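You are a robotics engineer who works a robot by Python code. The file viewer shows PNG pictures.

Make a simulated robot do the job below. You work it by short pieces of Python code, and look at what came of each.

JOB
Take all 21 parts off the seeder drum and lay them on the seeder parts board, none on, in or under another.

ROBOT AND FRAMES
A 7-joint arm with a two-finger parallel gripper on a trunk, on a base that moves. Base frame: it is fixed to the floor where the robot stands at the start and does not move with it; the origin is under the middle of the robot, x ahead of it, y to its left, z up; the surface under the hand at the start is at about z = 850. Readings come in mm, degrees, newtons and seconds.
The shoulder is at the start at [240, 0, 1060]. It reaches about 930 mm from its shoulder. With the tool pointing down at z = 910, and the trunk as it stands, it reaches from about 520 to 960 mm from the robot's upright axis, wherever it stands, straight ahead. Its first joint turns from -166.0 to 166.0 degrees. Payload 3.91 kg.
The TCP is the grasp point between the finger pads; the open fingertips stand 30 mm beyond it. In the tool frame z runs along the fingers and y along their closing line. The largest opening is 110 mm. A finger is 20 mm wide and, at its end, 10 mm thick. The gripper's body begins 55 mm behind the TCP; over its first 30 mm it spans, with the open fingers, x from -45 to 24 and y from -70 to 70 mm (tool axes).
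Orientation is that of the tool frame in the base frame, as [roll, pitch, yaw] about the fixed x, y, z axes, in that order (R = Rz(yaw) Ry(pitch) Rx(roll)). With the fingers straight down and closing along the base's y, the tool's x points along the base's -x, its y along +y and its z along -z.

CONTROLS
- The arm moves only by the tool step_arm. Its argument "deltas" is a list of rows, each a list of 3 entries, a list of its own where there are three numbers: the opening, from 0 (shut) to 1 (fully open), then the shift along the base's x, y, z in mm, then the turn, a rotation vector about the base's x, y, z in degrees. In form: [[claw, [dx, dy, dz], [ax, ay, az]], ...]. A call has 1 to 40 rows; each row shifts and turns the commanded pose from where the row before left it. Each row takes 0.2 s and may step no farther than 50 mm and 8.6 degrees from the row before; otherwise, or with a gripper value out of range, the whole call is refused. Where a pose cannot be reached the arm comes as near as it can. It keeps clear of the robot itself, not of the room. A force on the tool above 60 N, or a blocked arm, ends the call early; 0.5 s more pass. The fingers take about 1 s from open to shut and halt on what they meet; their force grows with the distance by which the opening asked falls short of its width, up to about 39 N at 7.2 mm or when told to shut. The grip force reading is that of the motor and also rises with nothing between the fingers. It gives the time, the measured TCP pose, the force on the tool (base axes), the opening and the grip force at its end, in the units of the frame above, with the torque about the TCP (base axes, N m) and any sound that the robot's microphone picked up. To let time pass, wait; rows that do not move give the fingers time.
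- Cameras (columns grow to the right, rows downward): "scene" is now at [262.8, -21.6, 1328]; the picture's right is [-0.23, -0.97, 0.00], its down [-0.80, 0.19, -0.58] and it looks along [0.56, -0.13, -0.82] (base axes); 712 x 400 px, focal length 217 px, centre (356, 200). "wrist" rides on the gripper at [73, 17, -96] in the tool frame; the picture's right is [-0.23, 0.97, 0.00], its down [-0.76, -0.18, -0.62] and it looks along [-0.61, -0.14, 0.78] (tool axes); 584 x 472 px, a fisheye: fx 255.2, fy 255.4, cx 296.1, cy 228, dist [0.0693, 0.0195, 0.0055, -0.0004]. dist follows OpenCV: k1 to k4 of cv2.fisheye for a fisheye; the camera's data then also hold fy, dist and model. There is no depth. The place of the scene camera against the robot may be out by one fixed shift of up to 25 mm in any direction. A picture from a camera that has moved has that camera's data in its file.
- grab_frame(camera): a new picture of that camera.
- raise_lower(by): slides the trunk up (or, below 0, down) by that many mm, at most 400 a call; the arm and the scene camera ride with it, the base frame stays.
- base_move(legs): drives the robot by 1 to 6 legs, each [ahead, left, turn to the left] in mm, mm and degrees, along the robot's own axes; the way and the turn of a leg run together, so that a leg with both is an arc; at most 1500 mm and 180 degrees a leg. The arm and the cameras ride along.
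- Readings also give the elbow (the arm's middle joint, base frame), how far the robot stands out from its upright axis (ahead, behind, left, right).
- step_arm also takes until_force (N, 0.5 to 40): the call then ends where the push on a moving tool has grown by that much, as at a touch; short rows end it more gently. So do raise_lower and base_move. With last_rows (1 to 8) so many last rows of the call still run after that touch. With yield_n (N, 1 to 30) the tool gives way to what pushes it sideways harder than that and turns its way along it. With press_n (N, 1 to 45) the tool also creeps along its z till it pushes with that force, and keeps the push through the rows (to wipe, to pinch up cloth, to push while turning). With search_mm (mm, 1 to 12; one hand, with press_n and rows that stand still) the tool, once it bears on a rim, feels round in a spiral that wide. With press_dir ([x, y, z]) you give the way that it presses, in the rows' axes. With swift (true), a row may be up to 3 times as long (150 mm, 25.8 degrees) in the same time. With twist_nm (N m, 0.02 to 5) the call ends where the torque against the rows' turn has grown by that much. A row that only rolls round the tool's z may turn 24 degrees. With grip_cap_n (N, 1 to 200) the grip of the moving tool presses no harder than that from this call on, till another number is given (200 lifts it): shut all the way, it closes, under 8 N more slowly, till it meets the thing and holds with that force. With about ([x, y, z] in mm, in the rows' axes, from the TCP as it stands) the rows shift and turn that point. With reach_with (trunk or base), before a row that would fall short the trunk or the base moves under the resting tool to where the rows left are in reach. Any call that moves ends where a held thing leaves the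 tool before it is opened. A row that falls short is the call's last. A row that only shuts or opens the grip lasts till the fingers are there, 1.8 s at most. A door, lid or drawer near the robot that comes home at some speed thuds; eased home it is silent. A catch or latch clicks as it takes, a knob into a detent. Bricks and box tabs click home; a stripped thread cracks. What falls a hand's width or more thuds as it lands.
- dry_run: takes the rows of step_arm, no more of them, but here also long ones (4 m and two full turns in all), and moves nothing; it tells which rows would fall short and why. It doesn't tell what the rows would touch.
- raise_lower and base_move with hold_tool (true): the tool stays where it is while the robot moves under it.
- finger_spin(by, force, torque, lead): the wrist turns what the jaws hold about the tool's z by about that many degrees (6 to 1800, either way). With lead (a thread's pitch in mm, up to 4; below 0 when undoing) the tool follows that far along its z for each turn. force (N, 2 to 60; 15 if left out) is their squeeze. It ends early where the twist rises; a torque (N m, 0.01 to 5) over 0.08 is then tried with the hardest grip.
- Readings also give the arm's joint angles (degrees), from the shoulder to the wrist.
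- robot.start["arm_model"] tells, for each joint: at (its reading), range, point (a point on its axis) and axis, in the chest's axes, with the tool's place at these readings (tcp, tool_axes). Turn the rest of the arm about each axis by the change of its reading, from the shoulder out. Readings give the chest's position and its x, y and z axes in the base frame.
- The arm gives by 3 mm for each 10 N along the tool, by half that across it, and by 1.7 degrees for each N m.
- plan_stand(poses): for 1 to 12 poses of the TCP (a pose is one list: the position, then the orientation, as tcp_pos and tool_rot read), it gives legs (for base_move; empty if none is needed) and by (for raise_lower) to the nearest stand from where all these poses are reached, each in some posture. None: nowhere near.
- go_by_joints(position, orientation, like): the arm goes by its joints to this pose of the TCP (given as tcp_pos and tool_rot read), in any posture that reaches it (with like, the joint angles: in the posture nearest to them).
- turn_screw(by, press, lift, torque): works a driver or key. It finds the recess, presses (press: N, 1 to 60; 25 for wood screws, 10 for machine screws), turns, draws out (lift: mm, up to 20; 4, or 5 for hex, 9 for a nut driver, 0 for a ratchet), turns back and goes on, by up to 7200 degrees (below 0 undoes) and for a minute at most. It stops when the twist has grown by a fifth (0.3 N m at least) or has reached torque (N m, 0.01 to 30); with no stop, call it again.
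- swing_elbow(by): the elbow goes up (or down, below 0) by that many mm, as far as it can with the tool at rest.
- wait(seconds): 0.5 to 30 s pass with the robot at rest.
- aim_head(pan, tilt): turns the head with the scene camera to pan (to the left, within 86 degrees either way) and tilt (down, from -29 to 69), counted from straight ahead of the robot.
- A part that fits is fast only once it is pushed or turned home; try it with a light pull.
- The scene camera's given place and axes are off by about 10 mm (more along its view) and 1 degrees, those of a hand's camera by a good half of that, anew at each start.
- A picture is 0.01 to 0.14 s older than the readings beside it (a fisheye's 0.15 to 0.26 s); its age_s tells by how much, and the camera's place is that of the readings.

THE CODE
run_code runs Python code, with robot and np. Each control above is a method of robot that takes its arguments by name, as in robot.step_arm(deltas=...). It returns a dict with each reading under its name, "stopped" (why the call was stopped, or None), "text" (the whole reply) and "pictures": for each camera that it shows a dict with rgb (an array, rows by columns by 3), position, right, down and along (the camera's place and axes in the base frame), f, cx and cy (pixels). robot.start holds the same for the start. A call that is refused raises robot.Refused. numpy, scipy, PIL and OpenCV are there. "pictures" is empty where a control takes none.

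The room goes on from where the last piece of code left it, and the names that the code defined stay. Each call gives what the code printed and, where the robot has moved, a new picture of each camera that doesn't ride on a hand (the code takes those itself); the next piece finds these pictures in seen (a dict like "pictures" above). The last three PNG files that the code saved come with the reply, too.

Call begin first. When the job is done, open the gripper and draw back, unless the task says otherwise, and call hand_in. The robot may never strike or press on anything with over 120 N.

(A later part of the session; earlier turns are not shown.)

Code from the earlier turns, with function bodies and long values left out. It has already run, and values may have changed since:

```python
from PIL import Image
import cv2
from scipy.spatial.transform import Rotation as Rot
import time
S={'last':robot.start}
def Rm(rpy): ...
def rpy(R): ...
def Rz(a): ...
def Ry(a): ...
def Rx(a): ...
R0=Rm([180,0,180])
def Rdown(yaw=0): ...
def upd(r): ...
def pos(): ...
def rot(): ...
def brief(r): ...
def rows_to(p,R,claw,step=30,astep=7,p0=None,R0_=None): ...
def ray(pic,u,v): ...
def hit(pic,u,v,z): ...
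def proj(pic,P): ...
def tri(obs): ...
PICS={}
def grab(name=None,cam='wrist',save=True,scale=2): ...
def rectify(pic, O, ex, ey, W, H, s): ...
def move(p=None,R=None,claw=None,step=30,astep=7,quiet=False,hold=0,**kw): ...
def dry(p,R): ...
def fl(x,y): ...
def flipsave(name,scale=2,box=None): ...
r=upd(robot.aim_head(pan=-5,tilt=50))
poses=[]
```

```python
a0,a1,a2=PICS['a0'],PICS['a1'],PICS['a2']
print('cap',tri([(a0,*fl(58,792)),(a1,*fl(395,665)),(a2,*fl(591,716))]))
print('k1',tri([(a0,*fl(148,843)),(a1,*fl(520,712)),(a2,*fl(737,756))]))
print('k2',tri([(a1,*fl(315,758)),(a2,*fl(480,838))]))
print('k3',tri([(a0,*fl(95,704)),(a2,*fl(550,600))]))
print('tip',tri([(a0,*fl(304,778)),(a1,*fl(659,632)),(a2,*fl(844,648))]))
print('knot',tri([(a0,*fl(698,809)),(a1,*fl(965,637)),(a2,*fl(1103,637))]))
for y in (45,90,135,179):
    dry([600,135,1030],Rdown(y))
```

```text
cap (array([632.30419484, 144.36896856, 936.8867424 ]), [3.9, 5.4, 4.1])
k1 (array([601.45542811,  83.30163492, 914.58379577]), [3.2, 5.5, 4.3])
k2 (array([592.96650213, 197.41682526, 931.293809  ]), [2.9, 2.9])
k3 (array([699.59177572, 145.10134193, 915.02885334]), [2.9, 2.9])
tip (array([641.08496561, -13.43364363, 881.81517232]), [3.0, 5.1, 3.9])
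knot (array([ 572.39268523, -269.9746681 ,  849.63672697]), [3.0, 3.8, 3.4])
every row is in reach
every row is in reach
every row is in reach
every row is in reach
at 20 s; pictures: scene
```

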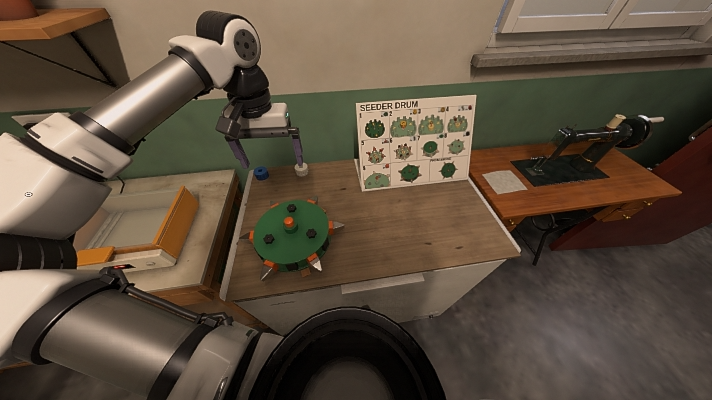

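```python
def shot(name,save=False):
    r=upd(robot.wait(seconds=0.6))
    p=dict(robot.grab_frame(camera='wrist')['pictures']['wrist'])
    p['tcp']=pos(); p['R']=rot(); p['width']=r['width']
    p['raw']={k:np.array(p[k]) for k in ('position','right','down','along')}
    if 'CAL' in S: p=fix(p)
    PICS[name]=p
    if save: flipsave(name)
    return p
def montage(names,out,cols=2,box=(0,150,584,472),scale=1.5):
    ims=[Image.fromarray(PICS[n]['rgb'][::-1,::-1]).crop(box) for n in names]
    ims=[i.resize((int(i.width*scale),int(i.height*scale)),Image.LANCZOS) for i in ims]
    w,h=ims[0].size; rows=(len(ims)+cols-1)//cols
    M=Image.new('RGB',(w*cols,h*rows))
    for k,i in enumerate(ims): M.paste(i,((k%cols)*w,(k//cols)*h))
    M.save(out)
C=np.array([632,144.])
views=[('c0',0,0,0,1040),('c1',0,-45,0,1010),('c2',45,0,0,1030),('c3',90,0,0,1030),('c4',90,-40,-40,1050),('c5',135,0,0,1030),('c6',178,0,0,1030),('c7',178,-40,40,1060)]
for n,yaw,dx,dy,z in views:
    d=Rz(yaw)@np.array([dx,dy,0])
    r=move([C[0]+d[0],C[1]+d[1],z],Rdown(yaw),quiet=True); shot(n); brief(S['last'])
montage(['c0','c1','c2','c3'],'m1.png'); montage(['c4','c5','c6','c7'],'m2.png')
```

```text
t 22.1 pos [632.6, 143.8, 1041.2] rot [180.0, -0.1, -179.8] F [-0.4, 0.0, 0.3] T [-0.01, -0.01, -0.02] w 109.9 ff 0.1 stop None q [-80.0, 96.2, 79.8, 118.7, 79.5, 96.0, 140.2]
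   >> mean force: [0.06, 0.54, 0.25]
t 23.5 pos [587.7, 142.7, 1009.8] rot [179.9, -0.1, 179.5] F [-0.5, 0.0, 0.2] T [-0.01, 0.04, 0.02] w 109.9 ff 0.1 stop None q [-86.5, 93.7, 82.1, 127.7, 82.2, 94.0, 138.7]
   >> mean force: [0.06, 0.17, -0.09]
t 25.9 pos [631.4, 146.5, 1028.6] rot [-180.0, 0.0, -134.9] F [0.2, -0.8, 0.0] T [-0.01, 0.01, -0.02] w 109.9 ff 0.0 stop None q [-80.9, 98.2, 82.6, 119.5, 79.3, 92.3, 95.6]
   >> mean force: [0.57, -0.08, -0.08]
t 28.3 pos [631.1, 142.3, 1031.7] rot [-179.9, 0.2, -89.8] F [-0.7, 0.6, -0.1] T [-0.01, 0.0, 0.01] w 109.9 ff 0.1 stop None q [-81.0, 101.9, 84.5, 119.6, 77.1, 89.0, 50.8]
   >> mean force: [0.2, -0.1, 0.15]
t 29.7 pos [672.1, 104.3, 1049.3] rot [-180.0, 0.0, -89.9] F [0.4, -0.1, 1.3] T [0.0, 0.02, -0.01] w 109.9 ff 0.1 stop None q [-71.6, 103.7, 84.2, 113.2, 75.2, 90.0, 47.6]
   >> mean force: [-0.37, 0.22, -0.33]
t 32.1 pos [633.5, 144.3, 1030.1] rot [180.0, -0.3, -45.1] F [0.6, 0.7, -0.4] T [0.0, 0.02, 0.0] w 109.9 ff 0.0 stop None q [-81.4, 106.1, 87.0, 119.2, 74.5, 84.5, 7.6]
   >> mean force: [-0.13, 0.22, 0.02]
t 34.5 pos [631.4, 143.5, 1030.7] rot [179.8, 0.3, -2.3] F [-0.5, 0.5, 0.3] T [0.0, 0.01, 0.01] w 109.9 ff 0.0 stop None q [-81.4, 107.4, 88.1, 119.3, 73.6, 83.3, -34.9]
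   >> mean force: [0.17, 0.05, 0.3]
t 36.0 pos [670.1, 101.5, 1058.9] rot [179.9, -0.1, -1.9] F [0.3, -0.3, 0.2] T [0.01, -0.01, -0.02] w 109.9 ff 0.0 stop None q [-72.5, 109.7, 86.7, 113.4, 70.7, 84.9, -38.8]
   >> mean force: [0.51, -0.29, -0.03]
at 36 s; pictures: scene, m1.png, m2.png
```

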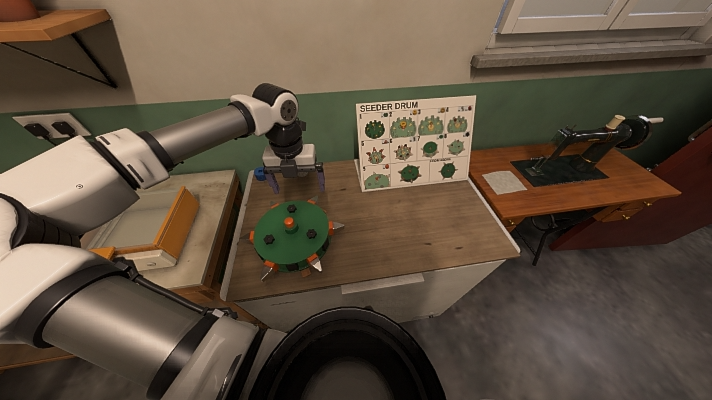

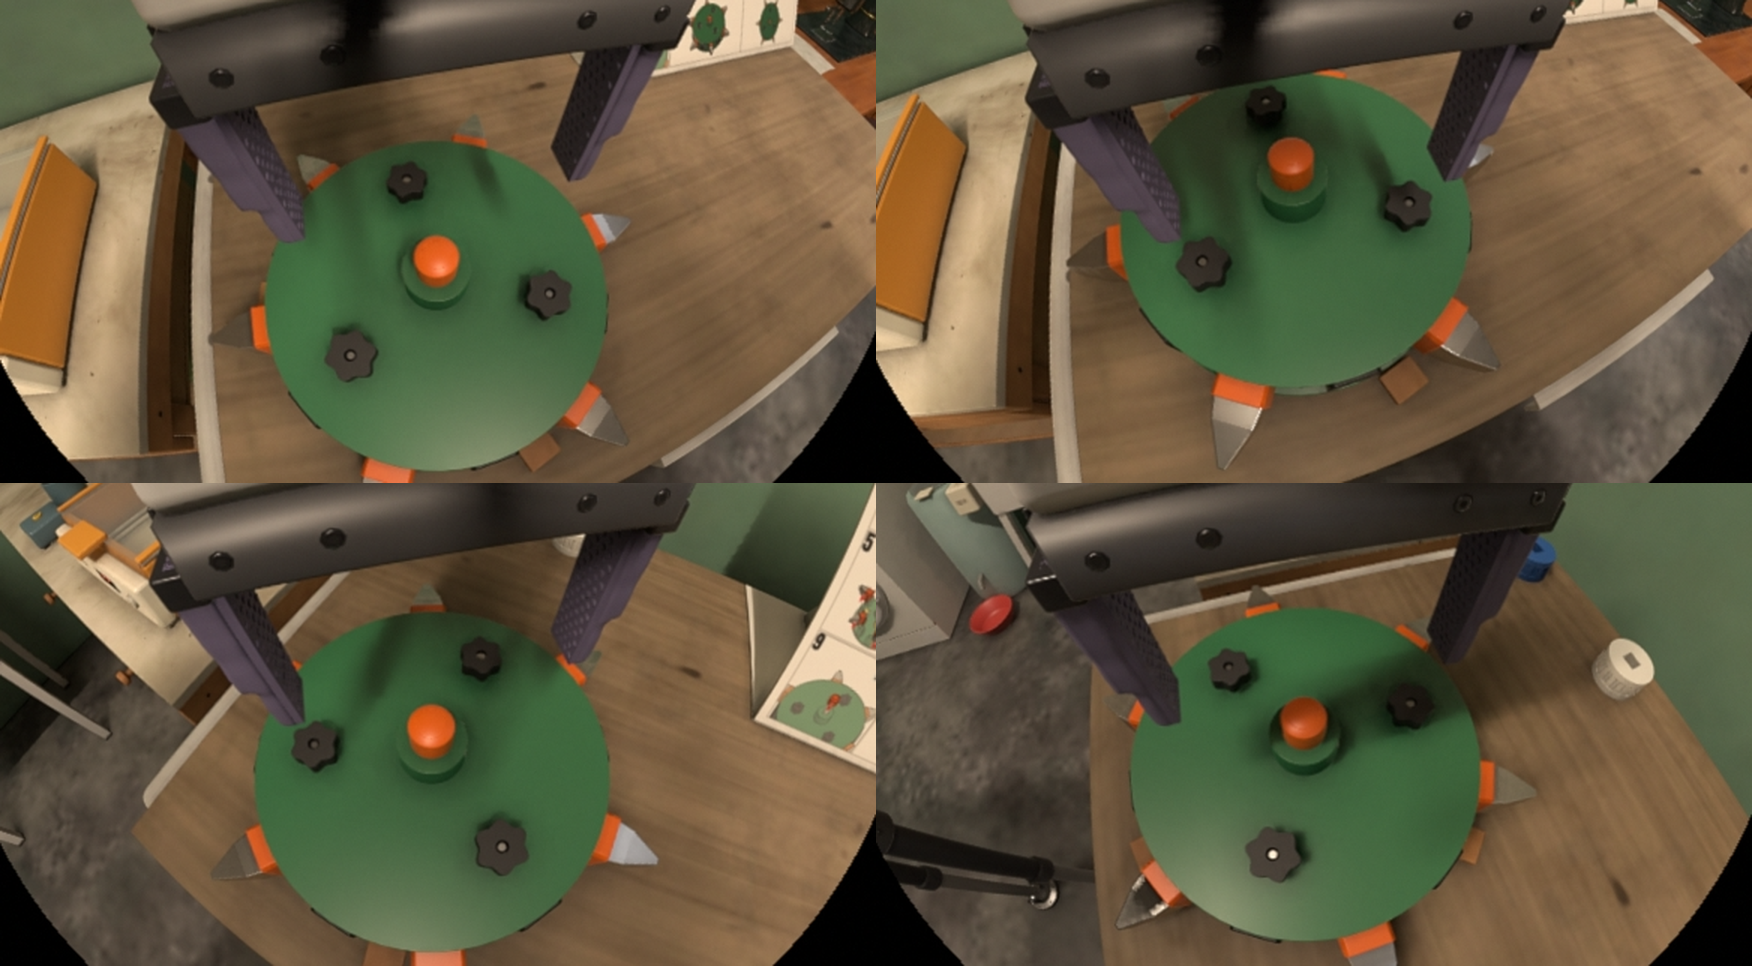

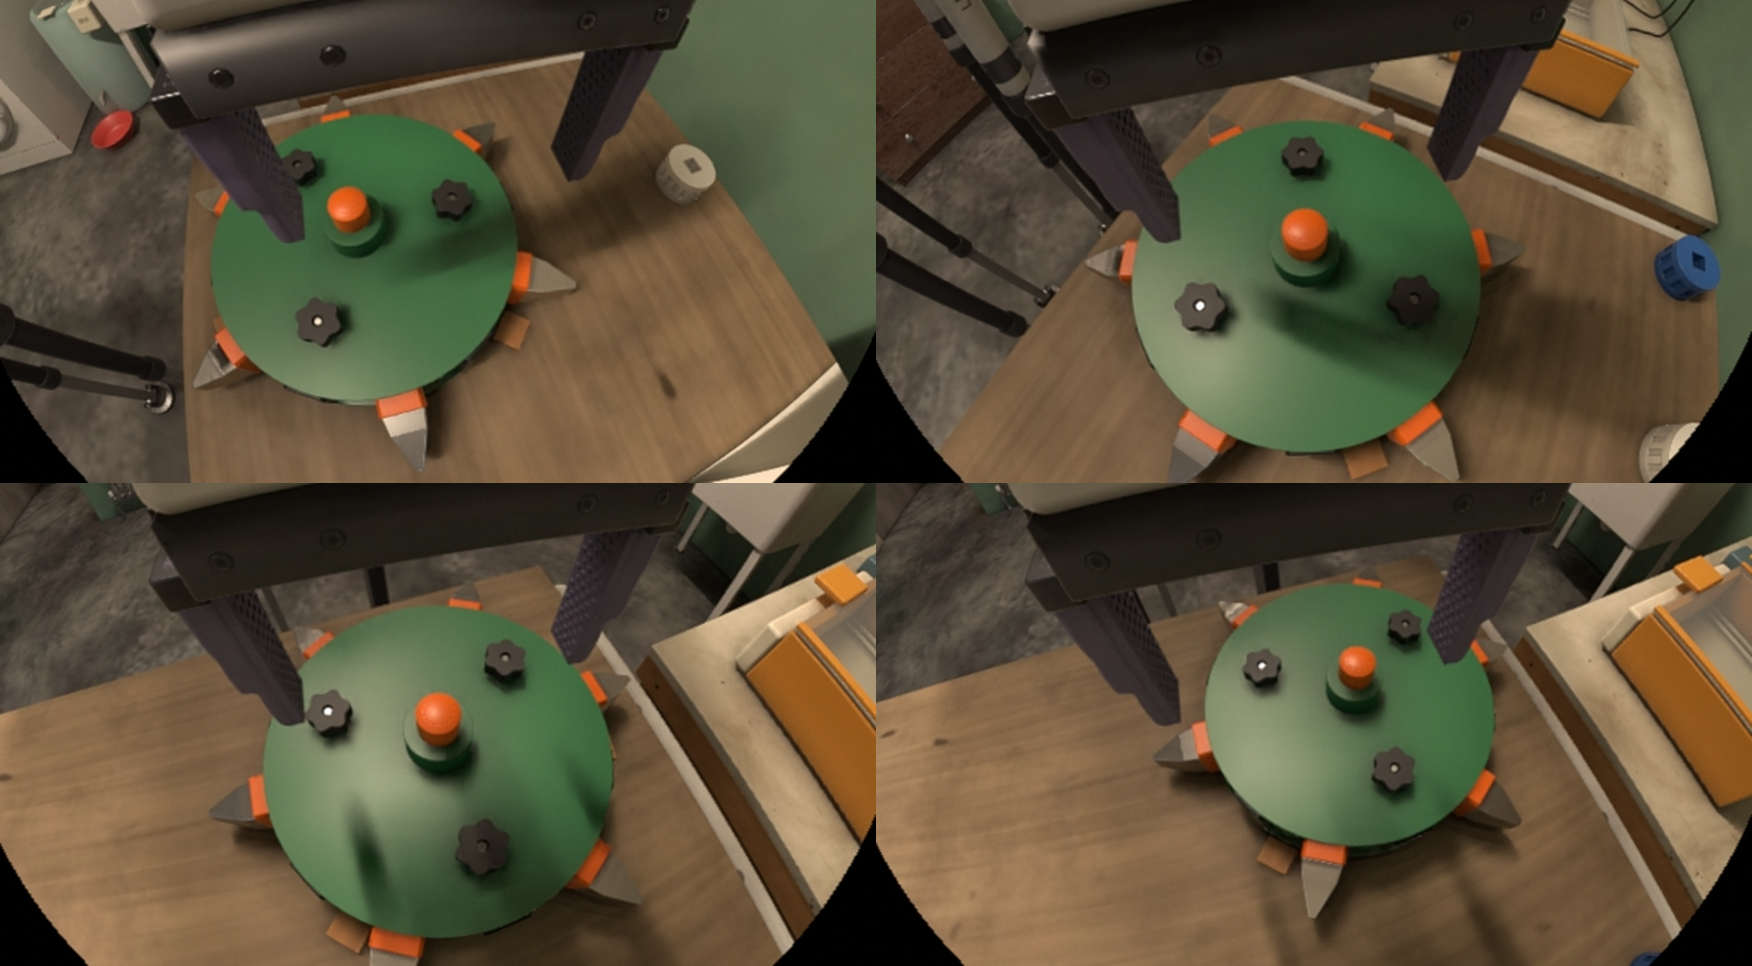

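```python
from scipy.optimize import least_squares
def mt(x,y):
    x=x%876; y=y%483
    return 583-((x+0.5)/1.5-0.5), 471-((y+0.5)/1.5-0.5+150)
OBS={'c0':{'k3':(406,180),'k1':(549,294),'k2':(350,355),'t270':(630,219),'t210':(627,443),'t90':(208,340),'n1':(537,86),'n2':(826,225)},
'c1':{'k3':(1265,101),'k1':(1408,202),'k2':(1202,262),'t210':(1498,367),'t150':(1224,468),'t90':(1067,264),'n2':(1695,172)},
'c2':{'k3':(481,657),'k1':(502,847),'k2':(314,744),'t270':(657,861),'t150':(212,876),'n1':(690,672)},
'c3':{'k2':(1228,666),'k3':(1410,704),'k1':(1273,854),'t330':(1536,792),'t210':(1118,925),'n1':(1621,890)},
'c4':{'k2':(297,164),'k3':(452,198),'k1':(318,322),'t330':(576,285),'t270':(421,470),'t210':(194,386),'n1':(667,383)},
'c5':{'k2':(1302,154),'k1':(1200,305),'k3':(1414,298),'t210':(1087,262)},
'c6':{'k1':(328,711),'k2':(505,658),'k3':(483,847),'t270':(210,812)},
'c7':{'k1':(1262,665),'k2':(1405,624),'k3':(1394,768),'t270':(1155,758),'t330':(1314,917),'n2':(940,742)}}
def refine(pic,u,v):
    g=pic['rgb'].astype(float).mean(2)
    for _ in range(3):
        ui,vi=int(round(u)),int(round(v))
        yy,xx=np.mgrid[vi-3:vi+4,ui-3:ui+4]
        w=g[vi-3:vi+4,ui-3:ui+4]; m=((xx-u)**2+(yy-v)**2)<3.2**2
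        w=np.clip(w-np.percentile(w[m],30),0,None)*m
        u,v=(w*xx).sum()/w.sum(),(w*yy).sum()/w.sum()
    return u,v
obs=[]
for n,d in OBS.items():
    for k,xy in d.items():
        u,v=mt(*xy)
        if k[0]=='k':
            u2,v2=refine(PICS[n],u,v)
            if np.hypot(u2-u,v2-v)<1.5: u,v=u2,v2
        obs.append((n,k,u,v))
keys=sorted({o[1] for o in obs})
def fix(p,cal=None):
    cal=S['CAL'] if cal is None else cal
    q=dict(p); raw=p['raw']; R=p['R']
    dR=R@Rot.from_rotvec(cal[3:6],degrees=True).as_matrix()@R.T
    q['position']=raw['position']+R@cal[:3]
    for k in ('right','down','along'): q[k]=dR@raw[k]
    return q
P0={k:tri([(PICS[n],u,v) for n,kk,u,v in obs if kk==k]) for k in keys}
for k in keys: print(k,np.round(P0[k][0],1),P0[k][1])
def res(x):
    out=[]
    F={n:fix(PICS[n],x[:6]) for n in OBS}
    for n,k,u,v in obs:
        i=keys.index(k); w=1 if k[0]=='k' else 0.5
        out+=list(w*(proj(F[n],x[6+3*i:9+3*i])[0]-[u,v]))
    out+=list(x[:3]/6*0.5)+list(x[3:6]/0.7*0.5)
    return np.array(out)
x0=np.r_[np.zeros(6),np.concatenate([P0[k][0] for k in keys])]
sol=least_squares(res,x0,loss='soft_l1')
print(np.round(sol.x[:6],2),np.sqrt(np.mean(sol.fun**2)))
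cov=np.linalg.inv(sol.jac.T@sol.jac)*np.mean(sol.fun**2); print(np.round(np.sqrt(np.diag(cov))[:15],2))
for i,k in enumerate(keys): print(k,np.round(sol.x[6+3*i:9+3*i],1))
print(np.round(sol.fun[:-6].reshape(-1,2),1).tolist())
for n in OBS:
    p=PICS[n]; print(n,np.round(p['R'].T@(p['raw']['position']-p['tcp']),1),np.round(p['R'].T@p['raw']['along'],4))
```

```text
k1 [601.6  89.  931.8] [3.2, 5.1, 2.7, 2.1, 5.0, 3.4, 3.5, 1.5]
k2 [594.8 198.8 931.5] [2.9, 5.2, 2.4, 2.1, 4.9, 2.7, 3.4, 2.1]
k3 [693.3 149.5 932.5] [2.8, 5.2, 2.5, 1.9, 5.0, 3.1, 3.3, 2.0]
n1 [812.   -4.6 875.6] [5.0, 1.4, 3.1, 3.8]
n2 [ 571.9 -240.4  869.4] [2.8, 2.4, 4.0]
t150 [496.8 209.8 893.9] [3.2, 3.2]
t210 [508.4  65.  900.4] [4.2, 5.1, 2.9, 4.6, 5.2]
t270 [639.8   1.4 905.5] [4.3, 2.1, 5.4, 5.7, 2.2]
t330 [762.4  81.5 906.9] [0.8, 3.8, 3.1]
t90 [624.1 300.4 882.6] [1.3, 1.3]
[ 7.79  2.48 -0.39 -0.55 -0.32 -0.24] 0.44420214981700545
[0.85 0.61 5.26 0.12 0.2  0.19 0.29 0.3  5.35 0.32 0.34 5.36 0.3  0.29
 5.36]
k1 [597.6  84.9 917.3]
k2 [589.6 203.3 917. ]
k3 [696.  150.4 917.8]
n1 [820.7 -12.  857.3]
n2 [ 569.1 -265.6  850.1]
t150 [487.1 214.7 885.1]
t210 [497.7  59.6 885.2]
t270 [638.4  -9.2 887.7]
t330 [768.5  77.6 887.6]
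t90 [617.1 305.6 884.7]
[[-0.6, 0.9], [-0.4, 1.0], [-0.2, 0.6], [0.2, 0.4], [0.2, 0.1], [-0.6, 0.2], [0.2, 0.5], [-0.3, 0.1], [-0.5, 0.1], [-0.3, 0.4], [-0.5, 0.1], [0.3, 0.1], [0.3, 0.2], [0.6, -0.1], [-0.2, 0.1], [0.8, -0.6], [1.0, -0.4], [1.0, -0.3], [0.3, -0.0], [-0.0, -0.5], [0.3, 0.3], [0.2, -0.8], [0.1, -0.3], [0.8, 0.3], [0.3, 0.1], [0.5, -0.1], [0.2, -0.2], [0.3, 0.3], [-0.1, 0.1], [0.3, -0.1], [0.2, 0.5], [0.4, -0.1], [0.3, 0.1], [0.1, -0.4], [-0.5, -0.3], [-0.7, -0.9], [-0.7, -0.2], [0.0, -0.7], [-0.7, 0.1], [-0.8, 0.2], [-1.1, 1.0], [-0.0, -0.3], [0.4, -0.4], [-0.1, 0.0], [0.3, -0.4], [0.4, 0.1], [0.7, -0.4], [-0.4, -0.3]]
c0 [ 72.   18.2 -96.5] [-0.6065 -0.1426  0.7822]
c1 [ 72.   18.3 -96.8] [-0.6064 -0.1412  0.7824]
c2 [ 73.1  15.4 -98. ] [-0.6079 -0.1435  0.7809]
c3 [ 72.2  15.7 -95.8] [-0.606  -0.1408  0.7829]
c4 [ 73.   14.9 -95.5] [-0.6098 -0.1418  0.7799]
c5 [ 72.5  17.5 -96.8] [-0.6084 -0.144   0.7804]
c6 [ 73.1  16.8 -95.8] [-0.6072 -0.1429  0.7816]
c7 [ 74.   14.9 -96.3] [-0.6049 -0.1425  0.7834]
at 36 s; pictures: none, as the robot has not moved
```

```python
S['CAL']=sol.x[:6].copy()
for n in OBS: PICS[n]=fix(PICS[n])
CAMT=np.array([73,16.8,-96.3])
# tracked commanded pose
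S['cp']=np.array([670.6,102.6,1060])+np.array([0,0,0.]); 
p=PICS['c7']; S['cp']=(p['tcp']+p['raw']['position']-p['R']@CAMT)/2; S['cR']=Rdown(178)
def resync():
    upd(robot.wait(seconds=0.5))
    p=robot.grab_frame(camera='wrist')['pictures']['wrist']
    S['cp']=(pos()+p['position']-rot()@CAMT)/2; S['cR']=rot()
def move(p=None,R=None,claw=None,step=30,astep=7,quiet=False,hold=0,**kw):
    if claw is not None: S['claw']=claw
    p=S['cp'] if p is None else np.array(p,float)
    R=S['cR'] if R is None else R
    rows=rows_to(p,R,S['claw'],step,astep,S['cp'],S['cR'])+[[S['claw'],[0,0,0],[0,0,0]]]*hold
    for i in range(0,len(rows),40):
        r=upd(robot.step_arm(deltas=rows[i:i+40],**kw))
        if r['stopped']: break
    if not quiet or r['stopped']: brief(r)
    S['cp']=p.copy(); S['cR']=R.copy()
    if r['stopped'] or np.linalg.norm(pos()-p)>6:
        S['cp']=pos(); S['cR']=rot(); print('  resynced; off by',np.round(pos()-p,1))
    return r
def rel(d,**kw): return move(S['cp']+np.array(d,float),**kw)
move([640,-60,1040],Rdown(90),quiet=True)
move([640,-200,960],Rdown(0),quiet=True); shot('d0'); brief(S['last'])
move([600,-260,920],Rdown(0),quiet=True); shot('d1'); brief(S['last'])
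move([600,-260,895],Rdown(0),claw=0.3,hold=3)
r=move([600,-260,870],step=2,until_force=3)
r=upd(robot.wait(seconds=0.6)); brief(r)
shot('d2',True)
```

```text
t 42.9 pos [639.2, -200.0, 959.3] rot [-179.9, -0.2, -179.6] F [-0.4, -0.2, 0.0] T [0.06, -0.02, -0.01] w 109.9 ff 0.0 stop None q [-30.8, 93.7, 91.9, 114.9, 87.2, 86.7, 95.7]
   >> mean force: [-0.5, 0.03, -0.09]
t 44.5 pos [600.0, -260.1, 918.9] rot [-179.9, -0.2, -179.6] F [-0.4, -0.8, 0.0] T [-0.01, -0.02, -0.03] w 109.9 ff 0.1 stop None q [-21.5, 91.5, 95.5, 115.2, 90.7, 84.3, 86.0]
   >> mean force: [0.45, -0.09, -0.14]
t 45.5 pos [601.1, -260.9, 894.1] rot [-179.9, -0.3, -179.8] F [0.2, 0.8, 0.4] T [0.0, 0.01, -0.03] w 33.1 ff 0.1 stop None q [-21.2, 89.9, 98.2, 114.6, 93.3, 82.5, 86.1]
   >> mean force: [0.32, 0.1, -0.27]
   >> joints allow a turn about the tool's z of: [80.0, -260.0]
t 46.7 pos [599.2, -259.8, 891.9] rot [180.0, -0.2, -179.8] F [0.8, -0.8, -0.2] T [0.03, 0.02, 0.01] w 33.1 ff 0.0 stop stopped in row 3: the force on the tool changed by as much as was asked; the commanded pose now lies on the row's line, as far along as the tool got q [-21.2, 89.8, 98.5, 114.7, 93.5, 82.3, 85.9]
   >> joints allow a turn about the tool's z of: [80.0, -260.0]
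   >> stopped in row 3: the force on the tool changed by as much as was asked; the commanded pose now lies on the row's line, as far along as the tool got
  resynced; off by [-0.8  0.2 21.9]
t 47.3 pos [599.4, -259.9, 891.9] rot [-179.9, -0.3, -179.6] F [1.0, 0.2, 0.1] T [0.01, 0.01, -0.01] w 33.1 ff 0.2 stop None q [-21.3, 89.8, 98.4, 114.7, 93.5, 82.3, 85.9]
   >> mean force: [-0.2, -0.06, 0.07]
at 48 s; pictures: scene, d2.png
```

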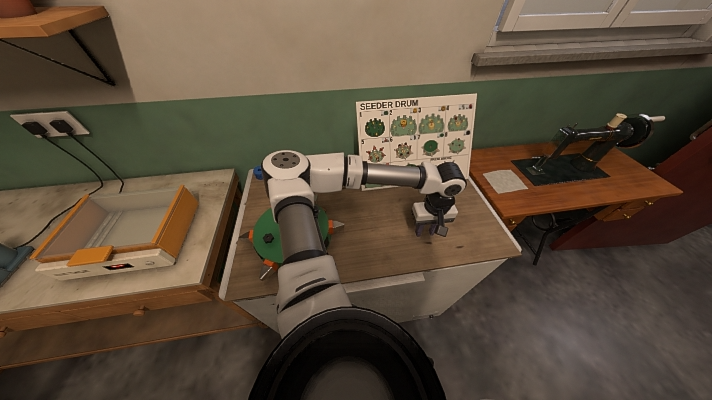

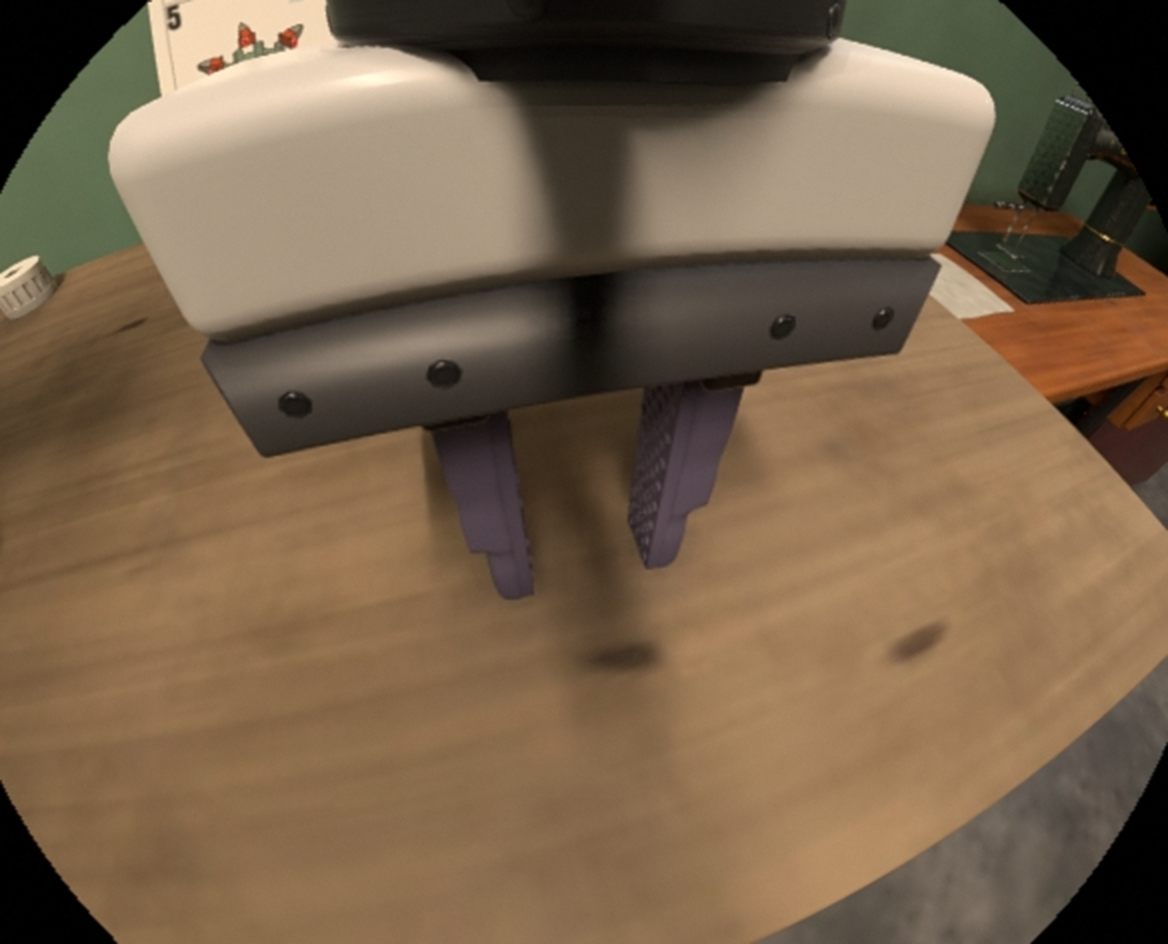

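```python
r=move([600,-260,870],Rdown(0),step=2,until_force=6)
r=upd(robot.wait(seconds=1)); brief(r)
shot('d3',True)
```

```text
t 49.1 pos [599.2, -259.9, 891.9] rot [179.9, -0.1, -179.7] F [-0.2, 0.6, 0.2] T [0.01, 0.02, 0.03] w 33.1 ff 0.0 stop stopped in row 3: the force on the tool changed by as much as was asked; the commanded pose now lies on the row's line, as far along as the tool got q [-21.2, 89.8, 98.5, 114.7, 93.5, 82.3, 85.9]
   >> joints allow a turn about the tool's z of: [80.0, -260.0]
   >> stopped in row 3: the force on the tool changed by as much as was asked; the commanded pose now lies on the row's line, as far along as the tool got
  resynced; off by [-0.8  0.1 21.9]
t 50.1 pos [599.3, -259.9, 891.9] rot [-179.8, -0.3, -179.6] F [-0.1, 1.2, 0.5] T [-0.01, -0.02, -0.02] w 33.1 ff 0.1 stop None q [-21.2, 89.8, 98.5, 114.7, 93.5, 82.3, 85.9]
   >> mean force: [-0.03, 0.11, 0.41]
at 51 s; pictures: scene, d3.png
```

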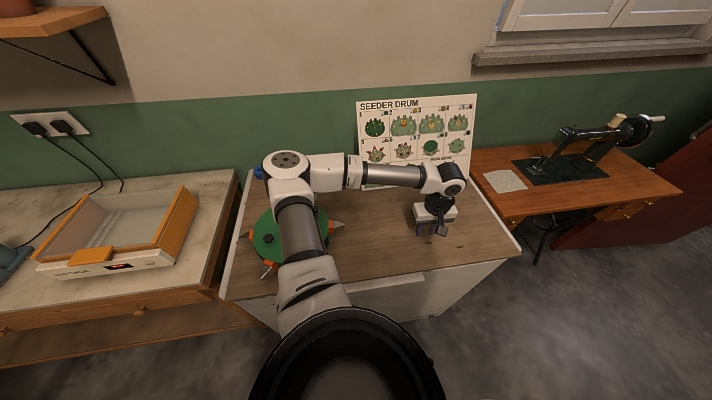

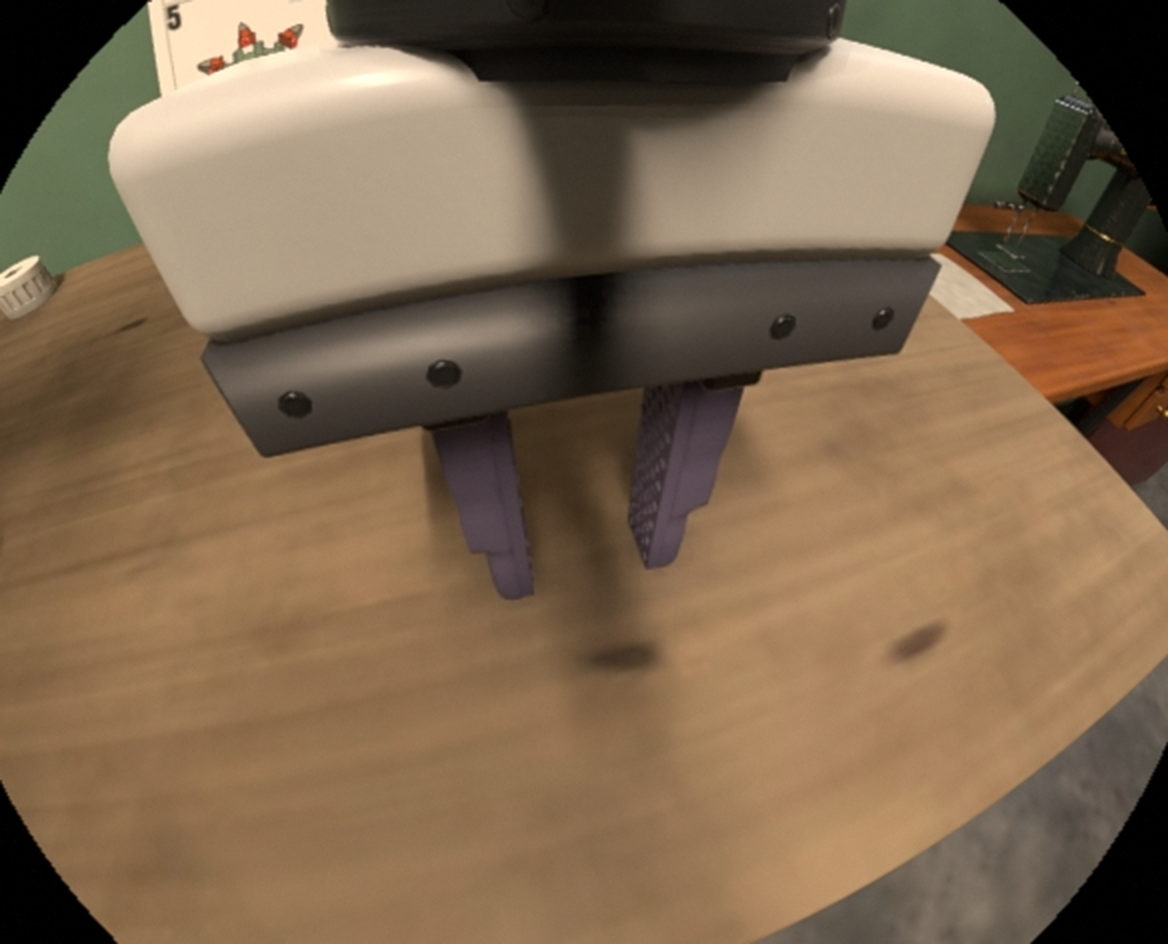

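```python
ZB=862.0
move([600,-260,990],claw=1.0,quiet=True)
def dark_centroid(pic,P,rad=14,zs=ZB):
    s=3
    im=rectify(pic,[P[0]+rad,P[1]+rad,zs],[0,-1,0],[-1,0,0],2*rad*s,2*rad*s,s).astype(float).mean(2)
    im=cv2.GaussianBlur(im,(0,0),3)
    w=np.clip(np.median(im)-im,0,None); w=np.clip(w-0.4*w.max(),0,None)
    yy,xx=np.mgrid[:im.shape[0],:im.shape[1]]
    c=(w*xx).sum()/w.sum()/s; r=(w*yy).sum()/w.sum()/s
    return np.array([P[0]+rad-r,P[1]+rad-c,zs])
cal1=S['CAL'].copy(); cal1[2]=-10
d2=fix(PICS['d2'],cal1)
KN={'n2':hit(d2,*fl(622,657),ZB),'n3':hit(d2,*fl(918,642),ZB),'n1':np.array([820.,-12,ZB])}
print(KN)
obs2=[o for o in obs if o[1][0]!='n']
for k,ns in (('n2',['d0','d1','d2','c0','c1','c7']),('n3',['d0','d1','d2']),('n1',['c0','c2','c3','c4'])):
    for n in ns:
        q=fix(PICS[n],cal1); P=dark_centroid(q,KN[k],18); uv=proj(q,P)[0]
        print(k,n,np.round(P,1),np.round(uv,1))
        if 5<uv[0]<579 and 5<uv[1]<467: obs2.append((n,k,*uv))
keys=sorted({o[1] for o in obs2}); names=sorted({o[0] for o in obs2})
FING=[((10,16.55,30),(533,595)),((10,-16.55,30),(647,568)),((-10,-16.55,30),(628,521)),((10,55,30),(405,619)),((10,-55,30),(759,541)),((-10,-55,30),(736,497))]
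def res(x,show=False):
    out=[]
    F={n:fix(PICS[n],x[:6]) for n in names}
    for n,k,u,v in obs2:
        i=keys.index(k); w=1 if k[0]=='k' else 0.5
        if n[0]=='d': w=0.4
        out+=list(w*(proj(F[n],x[6+3*i:9+3*i])[0]-[u,v]))
    for k in KN: out.append(x[8+3*keys.index(k)]-ZB)
    out+=list(x[:3]/10*0.5)+list(x[3:6]/0.7*0.5)
    return np.array(out)
x0=np.r_[cal1,np.concatenate([tri([(fix(PICS[n],cal1),u,v) for n,kk,u,v in obs2 if kk==k])[0] for k in keys])]
sol=least_squares(res,x0,loss='soft_l1')
print(np.round(sol.x[:6],2),np.sqrt(np.mean(sol.fun**2)))
PT={k:sol.x[6+3*i:9+3*i] for i,k in enumerate(keys)}
for k in keys: print(k,np.round(PT[k],1))
S['CAL']=sol.x[:6].copy()
for n in names: PICS[n]=fix(PICS[n])
for n in ('d0','d1','d2','c0','c3'):
  q=PICS[n]; t0=q['raw']['position']-q['R']@CAMT
  print(n,[np.round(proj(q,t0+q['R']@np.array(P))[0]-fl(*xy),1).tolist() for P,xy in FING])
```

```text
{'n2': array([ 564.10825472, -263.01154574,  862.        ]), 'n3': array([ 542.56991843, -353.3587818 ,  862.        ]), 'n1': array([820., -12., 862.])}
n2 d0 [ 565.3 -264.3  862. ] [190.9  88.8]
n2 d1 [ 565.4 -262.   862. ] [275.4 129.4]
n2 d2 [ 568.3 -261.5  862. ] [276.8 149. ]
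n2 c0 [ 569.4 -260.2  862. ] [ 32.6 171.2]
n2 c1 [ 569.6 -261.6  862. ] [ 37.2 207.1]
n2 c7 [ 569.1 -265.   862. ] [540.3 148.6]
n3 d0 [ 543.5 -354.2  862. ] [ 94.9 102.1]
n3 d1 [ 543.3 -351.6  862. ] [144.4 135.3]
n3 d2 [ 542.3 -353.3  862. ] [124.1 149.9]
n1 c0 [823.6 -15.  862. ] [225.2 264.1]
n1 c2 [825.1 -15.9 862. ] [122.7 195.1]
n1 c3 [823.4 -14.5 862. ] [87.1 48.1]
n1 c4 [822.9 -14.  862. ] [138.7  63.7]
[ 7.26  2.92 -8.94 -0.55 -0.26  0.07] 0.4607732929874558
k1 [597.4  85.2 926.2]
k2 [590.  203.4 925.8]
k3 [695.9 150.2 926.5]
n1 [821.8 -15.1 862. ]
n2 [ 566.8 -261.6  861.9]
n3 [ 542.5 -351.7  862. ]
t150 [487.8 215.1 894.6]
t210 [497.5  60.5 894.2]
t270 [637.6  -9.  896.5]
t330 [768.2  77.1 896.1]
t90 [618.2 305.6 893.1]
d0 [[-1.0, 2.4], [2.4, 0.4], [2.2, 2.9], [-1.5, 2.1], [2.3, 0.3], [2.9, 2.0]]
d1 [[-1.5, 2.0], [1.9, 0.1], [1.7, 2.6], [-1.9, 1.7], [1.8, -0.0], [2.4, 1.8]]
d2 [[-1.7, 2.3], [1.7, 0.3], [1.5, 2.8], [-2.1, 2.1], [1.5, 0.1], [2.2, 1.9]]
c0 [[-1.0, 2.4], [2.5, 0.6], [2.3, 3.1], [-1.5, 2.0], [2.4, 0.6], [3.1, 2.3]]
c3 [[-1.2, 2.7], [2.2, 0.7], [2.0, 3.2], [-1.7, 2.5], [2.0, 0.5], [2.7, 2.3]]
at 52 s; pictures: scene
```

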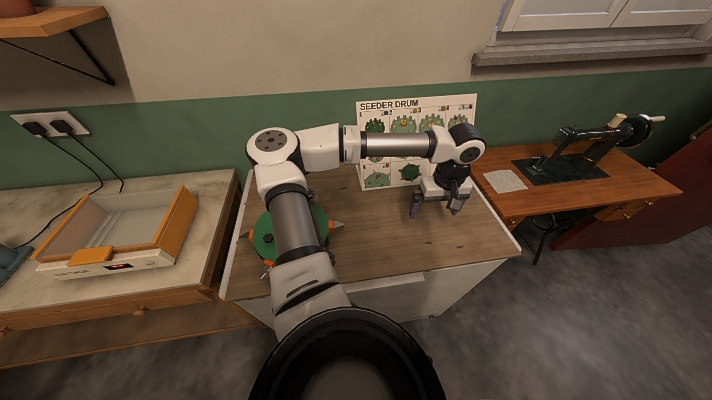

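```python
from PIL import ImageDraw
C=np.mean([PT[k] for k in ('k1','k2','k3')],0)[:2]; print(C,[ (round(np.linalg.norm(PT[k][:2]-C),1), round(np.degrees(np.arctan2(*(PT[k][:2]-C)[::-1])),1)) for k in keys if k[0]!='n'])
def circ(c,z,r,n=60):
    a=np.linspace(0,2*np.pi,n+1); return np.stack([c[0]+r*np.cos(a),c[1]+r*np.sin(a),np.full(n+1,z)],1)
def vcam(pic,P,half,W=500,up=(0,0,1)):
    # virtual pinhole view centred on P, half = half width in mm at P
    o=np.array(pic['position']); a=np.array(P,float)-o; D=np.linalg.norm(a); a/=D
    upv=np.array(up,float)
    if abs(a@upv)>0.97: upv=np.array(pic['down'])
    r=np.cross(a,upv); r/=np.linalg.norm(r); d=np.cross(a,r)
    f=W/2/half*D
    cc,rr=np.meshgrid(np.arange(W),np.arange(W))
    Pw=o+(a+(cc.reshape(-1,1)-W/2)/f*r+(rr.reshape(-1,1)-W/2)/f*d)*D
    uv=proj(pic,Pw).astype(np.float32).reshape(W,W,2)
    im=cv2.remap(pic['rgb'],uv[...,0],uv[...,1],cv2.INTER_CUBIC)
    return {'rgb':im,'position':o,'right':r,'down':d,'along':a,'f':f,'cx':W/2,'cy':W/2}
V={}
def views(names,P,half,curves=(),out='v.png',W=500,cols=3,gamma=1.0):
    ims=[]
    for k,n in enumerate(names):
        v=vcam(PICS[n],P,half,W); V[k]=v
        a=v['rgb']
        if gamma!=1: a=(255*(a/255.)**gamma).astype(np.uint8)
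        im=Image.fromarray(a); dr=ImageDraw.Draw(im)
        for j,cv in enumerate(curves):
            uv=proj(v,cv); col=['yellow','cyan','magenta','white','red','blue'][j%6]
            if len(uv)==1: dr.ellipse([uv[0,0]-2,uv[0,1]-2,uv[0,0]+2,uv[0,1]+2],outline=col)
            else: dr.line([tuple(x) for x in uv],fill=col,width=1)
        dr.text((3,3),n,fill='white'); ims.append(im)
    cols=min(cols,len(ims)); rows=(len(ims)+cols-1)//cols
    M=Image.new('RGB',(W*cols,W*rows))
    for k,i in enumerate(ims): M.paste(i,((k%cols)*W,(k//cols)*W))
    M.save(out); V['W']=W; V['cols']=cols
def vo(x,y):
    W=V['W']; k=int(y//W)*V['cols']+int(x//W); return (V[k],x%W,y%W)
# cover edge fit
def edge_fit(names,c,z,r):
    for it in range(3):
        E=[]
        for n in names:
            p=PICS[n]; g=p['rgb'].astype(np.float32); gr=(g[...,1]-g[...,0])/(g.sum(2)+20)
            for a in np.radians(np.arange(0,360,4)):
                rs=np.arange(r-8/(it+1),r+8/(it+1),0.25); Pw=np.stack([c[0]+rs*np.cos(a),c[1]+rs*np.sin(a),np.full(len(rs),z)],1)
                if (Pw[0,:2]-c)@(p['position'][:2]-Pw[0,:2])>0: continue
                uv=proj(p,Pw).astype(np.float32)
                if uv[:,1].max()>270 or uv.min()<3: continue
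                val=cv2.remap(gr,uv[None,:,0],uv[None,:,1],cv2.INTER_LINEAR)[0]
                if val[0]>0.05 and val[-1]<-0.02 and val[-1]>-0.2:
                    i=np.argmin(np.abs(val-(val[0]+val[-1])/2)); E.append((n,*uv[i]))
        f=lambda x:[np.linalg.norm(hit(PICS[n],u,v,x[2])[:2]-x[:2])-x[3] for n,u,v in E]
        s=least_squares(f,[*c,z,r],loss='soft_l1',f_scale=0.5); c,z,r=s.x[:2],s.x[2],s.x[3]
    print(np.round(s.x,1),len(E),np.std(s.fun)); return s.x
cov=edge_fit(['c%d'%i for i in range(8)],C,912,110)
views(['c1','c4','c7','c0','c3','c6'],[*C,930],45,[circ(C,cov[2],19),circ(C,932,19),circ(C,950,12)])
views(['c1','c4','c7','c0','c3','c6'],PT['k1'],35,[circ(PT['k1'],cov[2],8),circ(PT['k1'],930,14)],out='v2.png',gamma=0.6)
```

```text
[627.78315269 146.25153416] [(np.float64(68.2), np.float64(-116.5)), (np.float64(68.5), np.float64(123.4)), (np.float64(68.3), np.float64(3.3)), (np.float64(156.0), np.float64(153.8)), (np.float64(156.0), np.float64(-146.6)), (np.float64(155.5), np.float64(-86.4)), (np.float64(156.5), np.float64(-26.2)), (np.float64(159.6), np.float64(93.5))]
[627.8 146.3 911.9 110.5] 407 0.5165493003720455
at 52 s; pictures: v.png, v2.png
```

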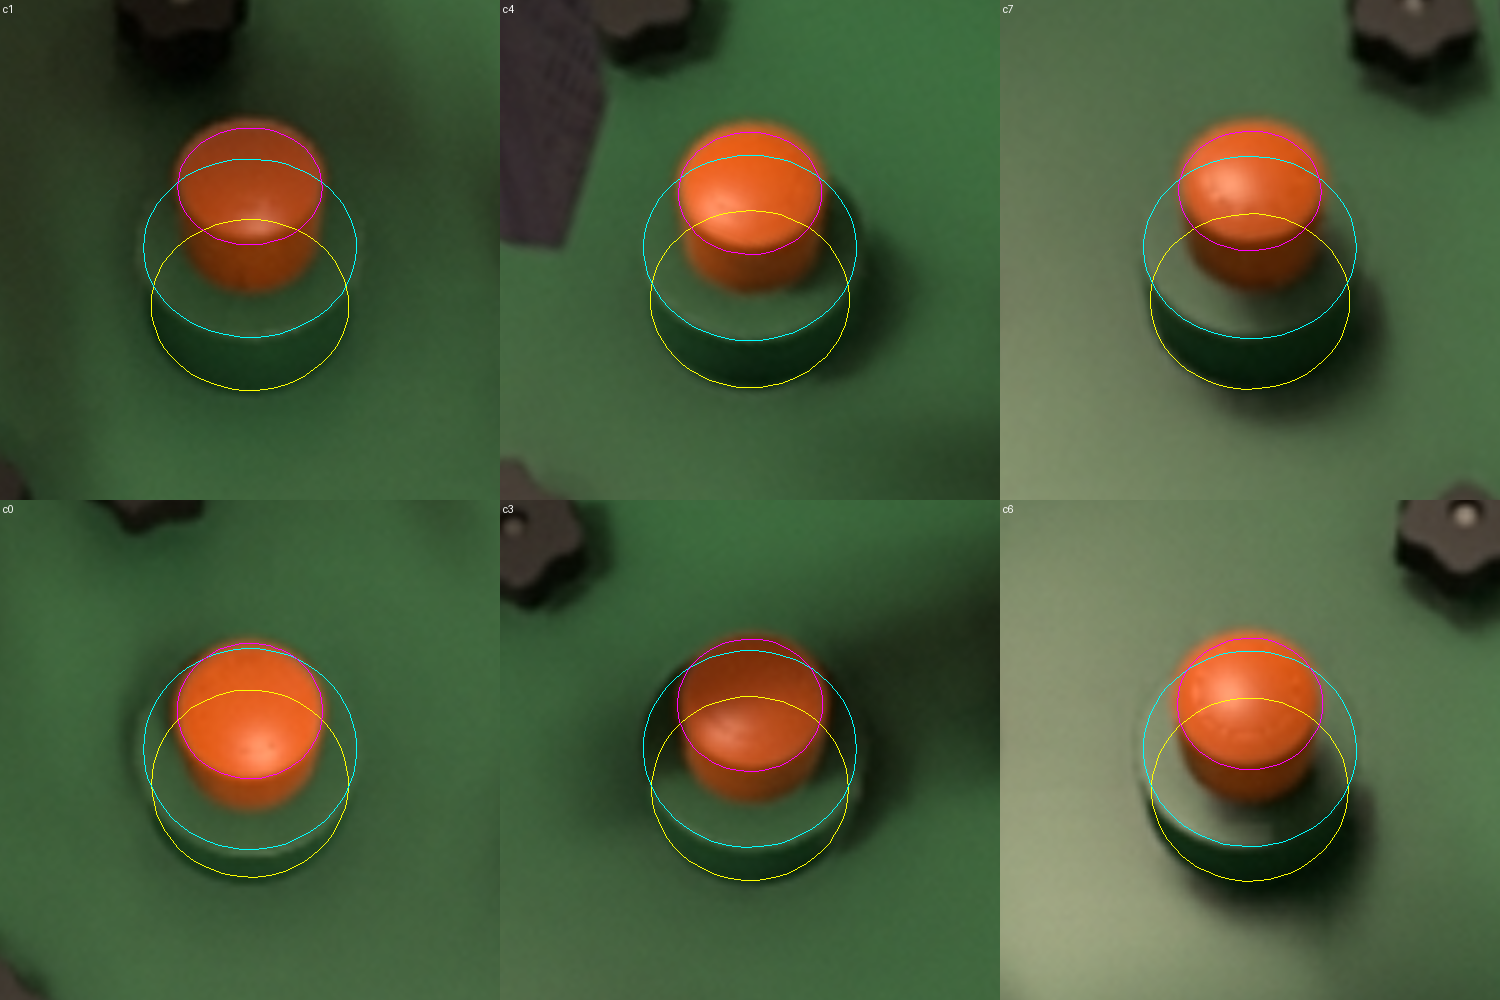

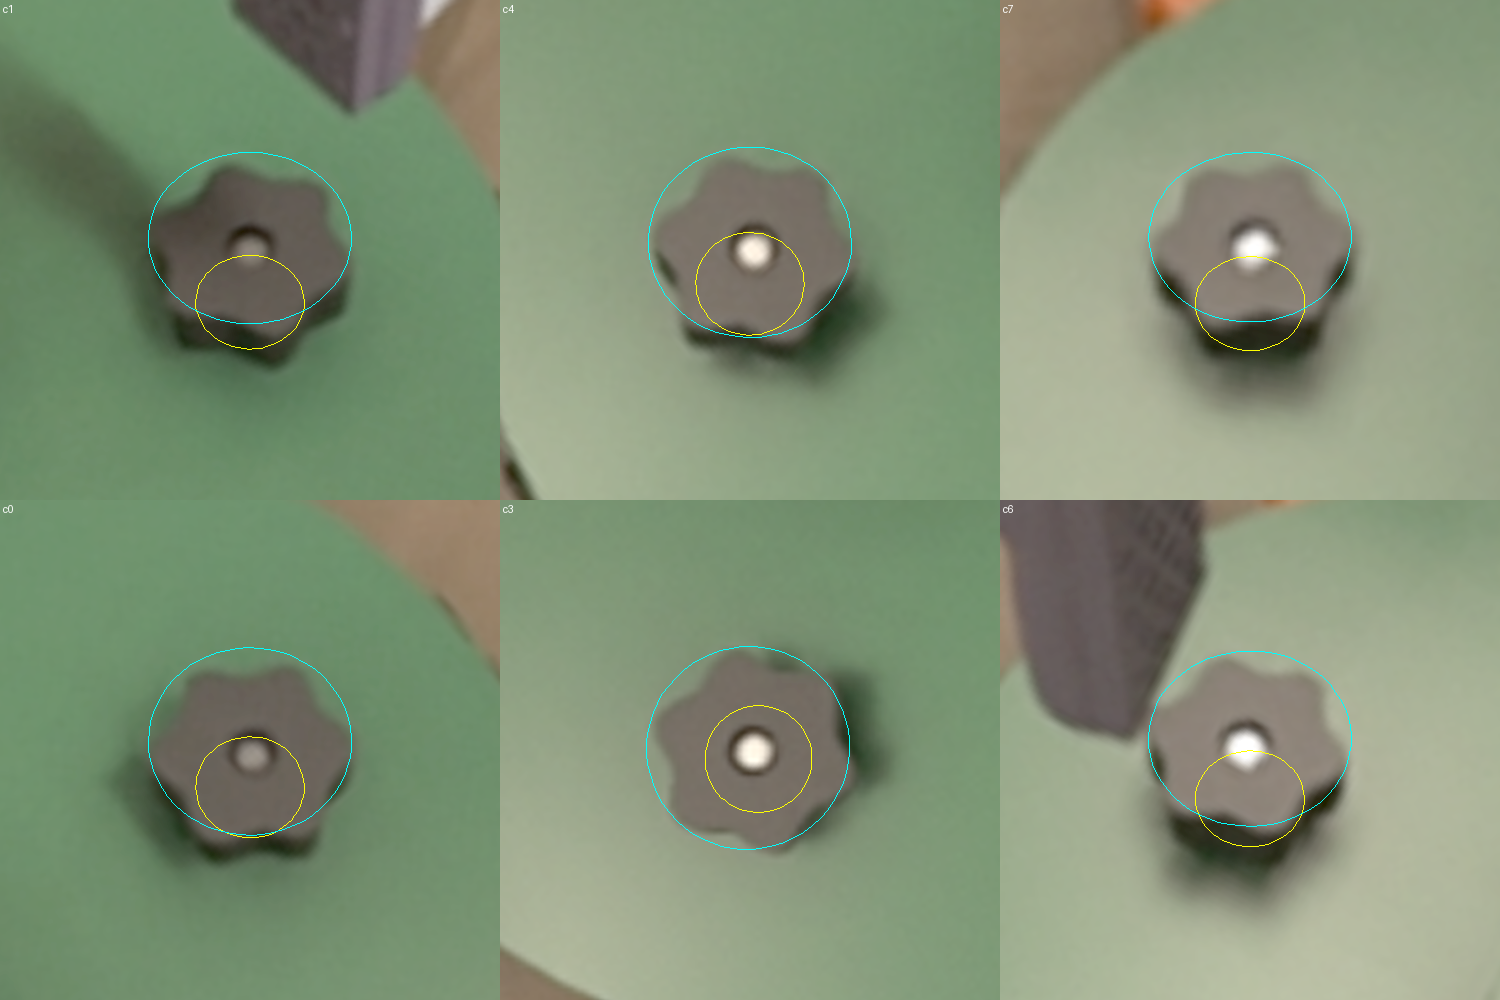

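```python
move([660,-250,1150],Rdown(0),quiet=True); shot('e0')
move([720,60,1150],Rdown(0),quiet=True); shot('e1')
def topmap(name,x1=1000,x0=400,y1=400,y0=-600,s=1.5,z=None,grid=50,out=None,marks=(),gamma=1):
    z=ZB if z is None else z
    a=rectify(PICS[name],[x1,y1,z],[0,-1,0],[-1,0,0],int((y1-y0)*s),int((x1-x0)*s),s)
    if gamma!=1: a=(255*(a/255.)**gamma).astype(np.uint8)
    im=Image.fromarray(a); dr=ImageDraw.Draw(im)
    for x in np.arange(np.ceil(x0/grid)*grid,x1+1,grid):
        dr.text((2,(x1-x)*s-5),'%d'%x,fill='yellow')
        for y in np.arange(np.ceil(y0/grid)*grid,y1+1,grid):
            u,v=(y1-y)*s,(x1-x)*s; dr.line([u-2,v,u+2,v],fill='yellow'); dr.line([u,v-2,u,v+2],fill='yellow')
    for y in np.arange(np.ceil(y0/grid)*grid,y1+1,grid): dr.text(((y1-y)*s-8,2),'%d'%y,fill='yellow')
    for m in marks:
        m=np.atleast_2d(m); pts=[((y1-q[1])*s,(x1-q[0])*s) for q in m]
        if len(pts)>1: dr.line(pts,fill='cyan')
        else: dr.ellipse([pts[0][0]-2,pts[0][1]-2,pts[0][0]+2,pts[0][1]+2],outline='cyan')
    if out is not False: im.save(out or 'top_'+name+'.png')
    return im
topmap('e0');topmap('e1')
```

```text
at 58 s; pictures: scene, top_e0.png, top_e1.png
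```

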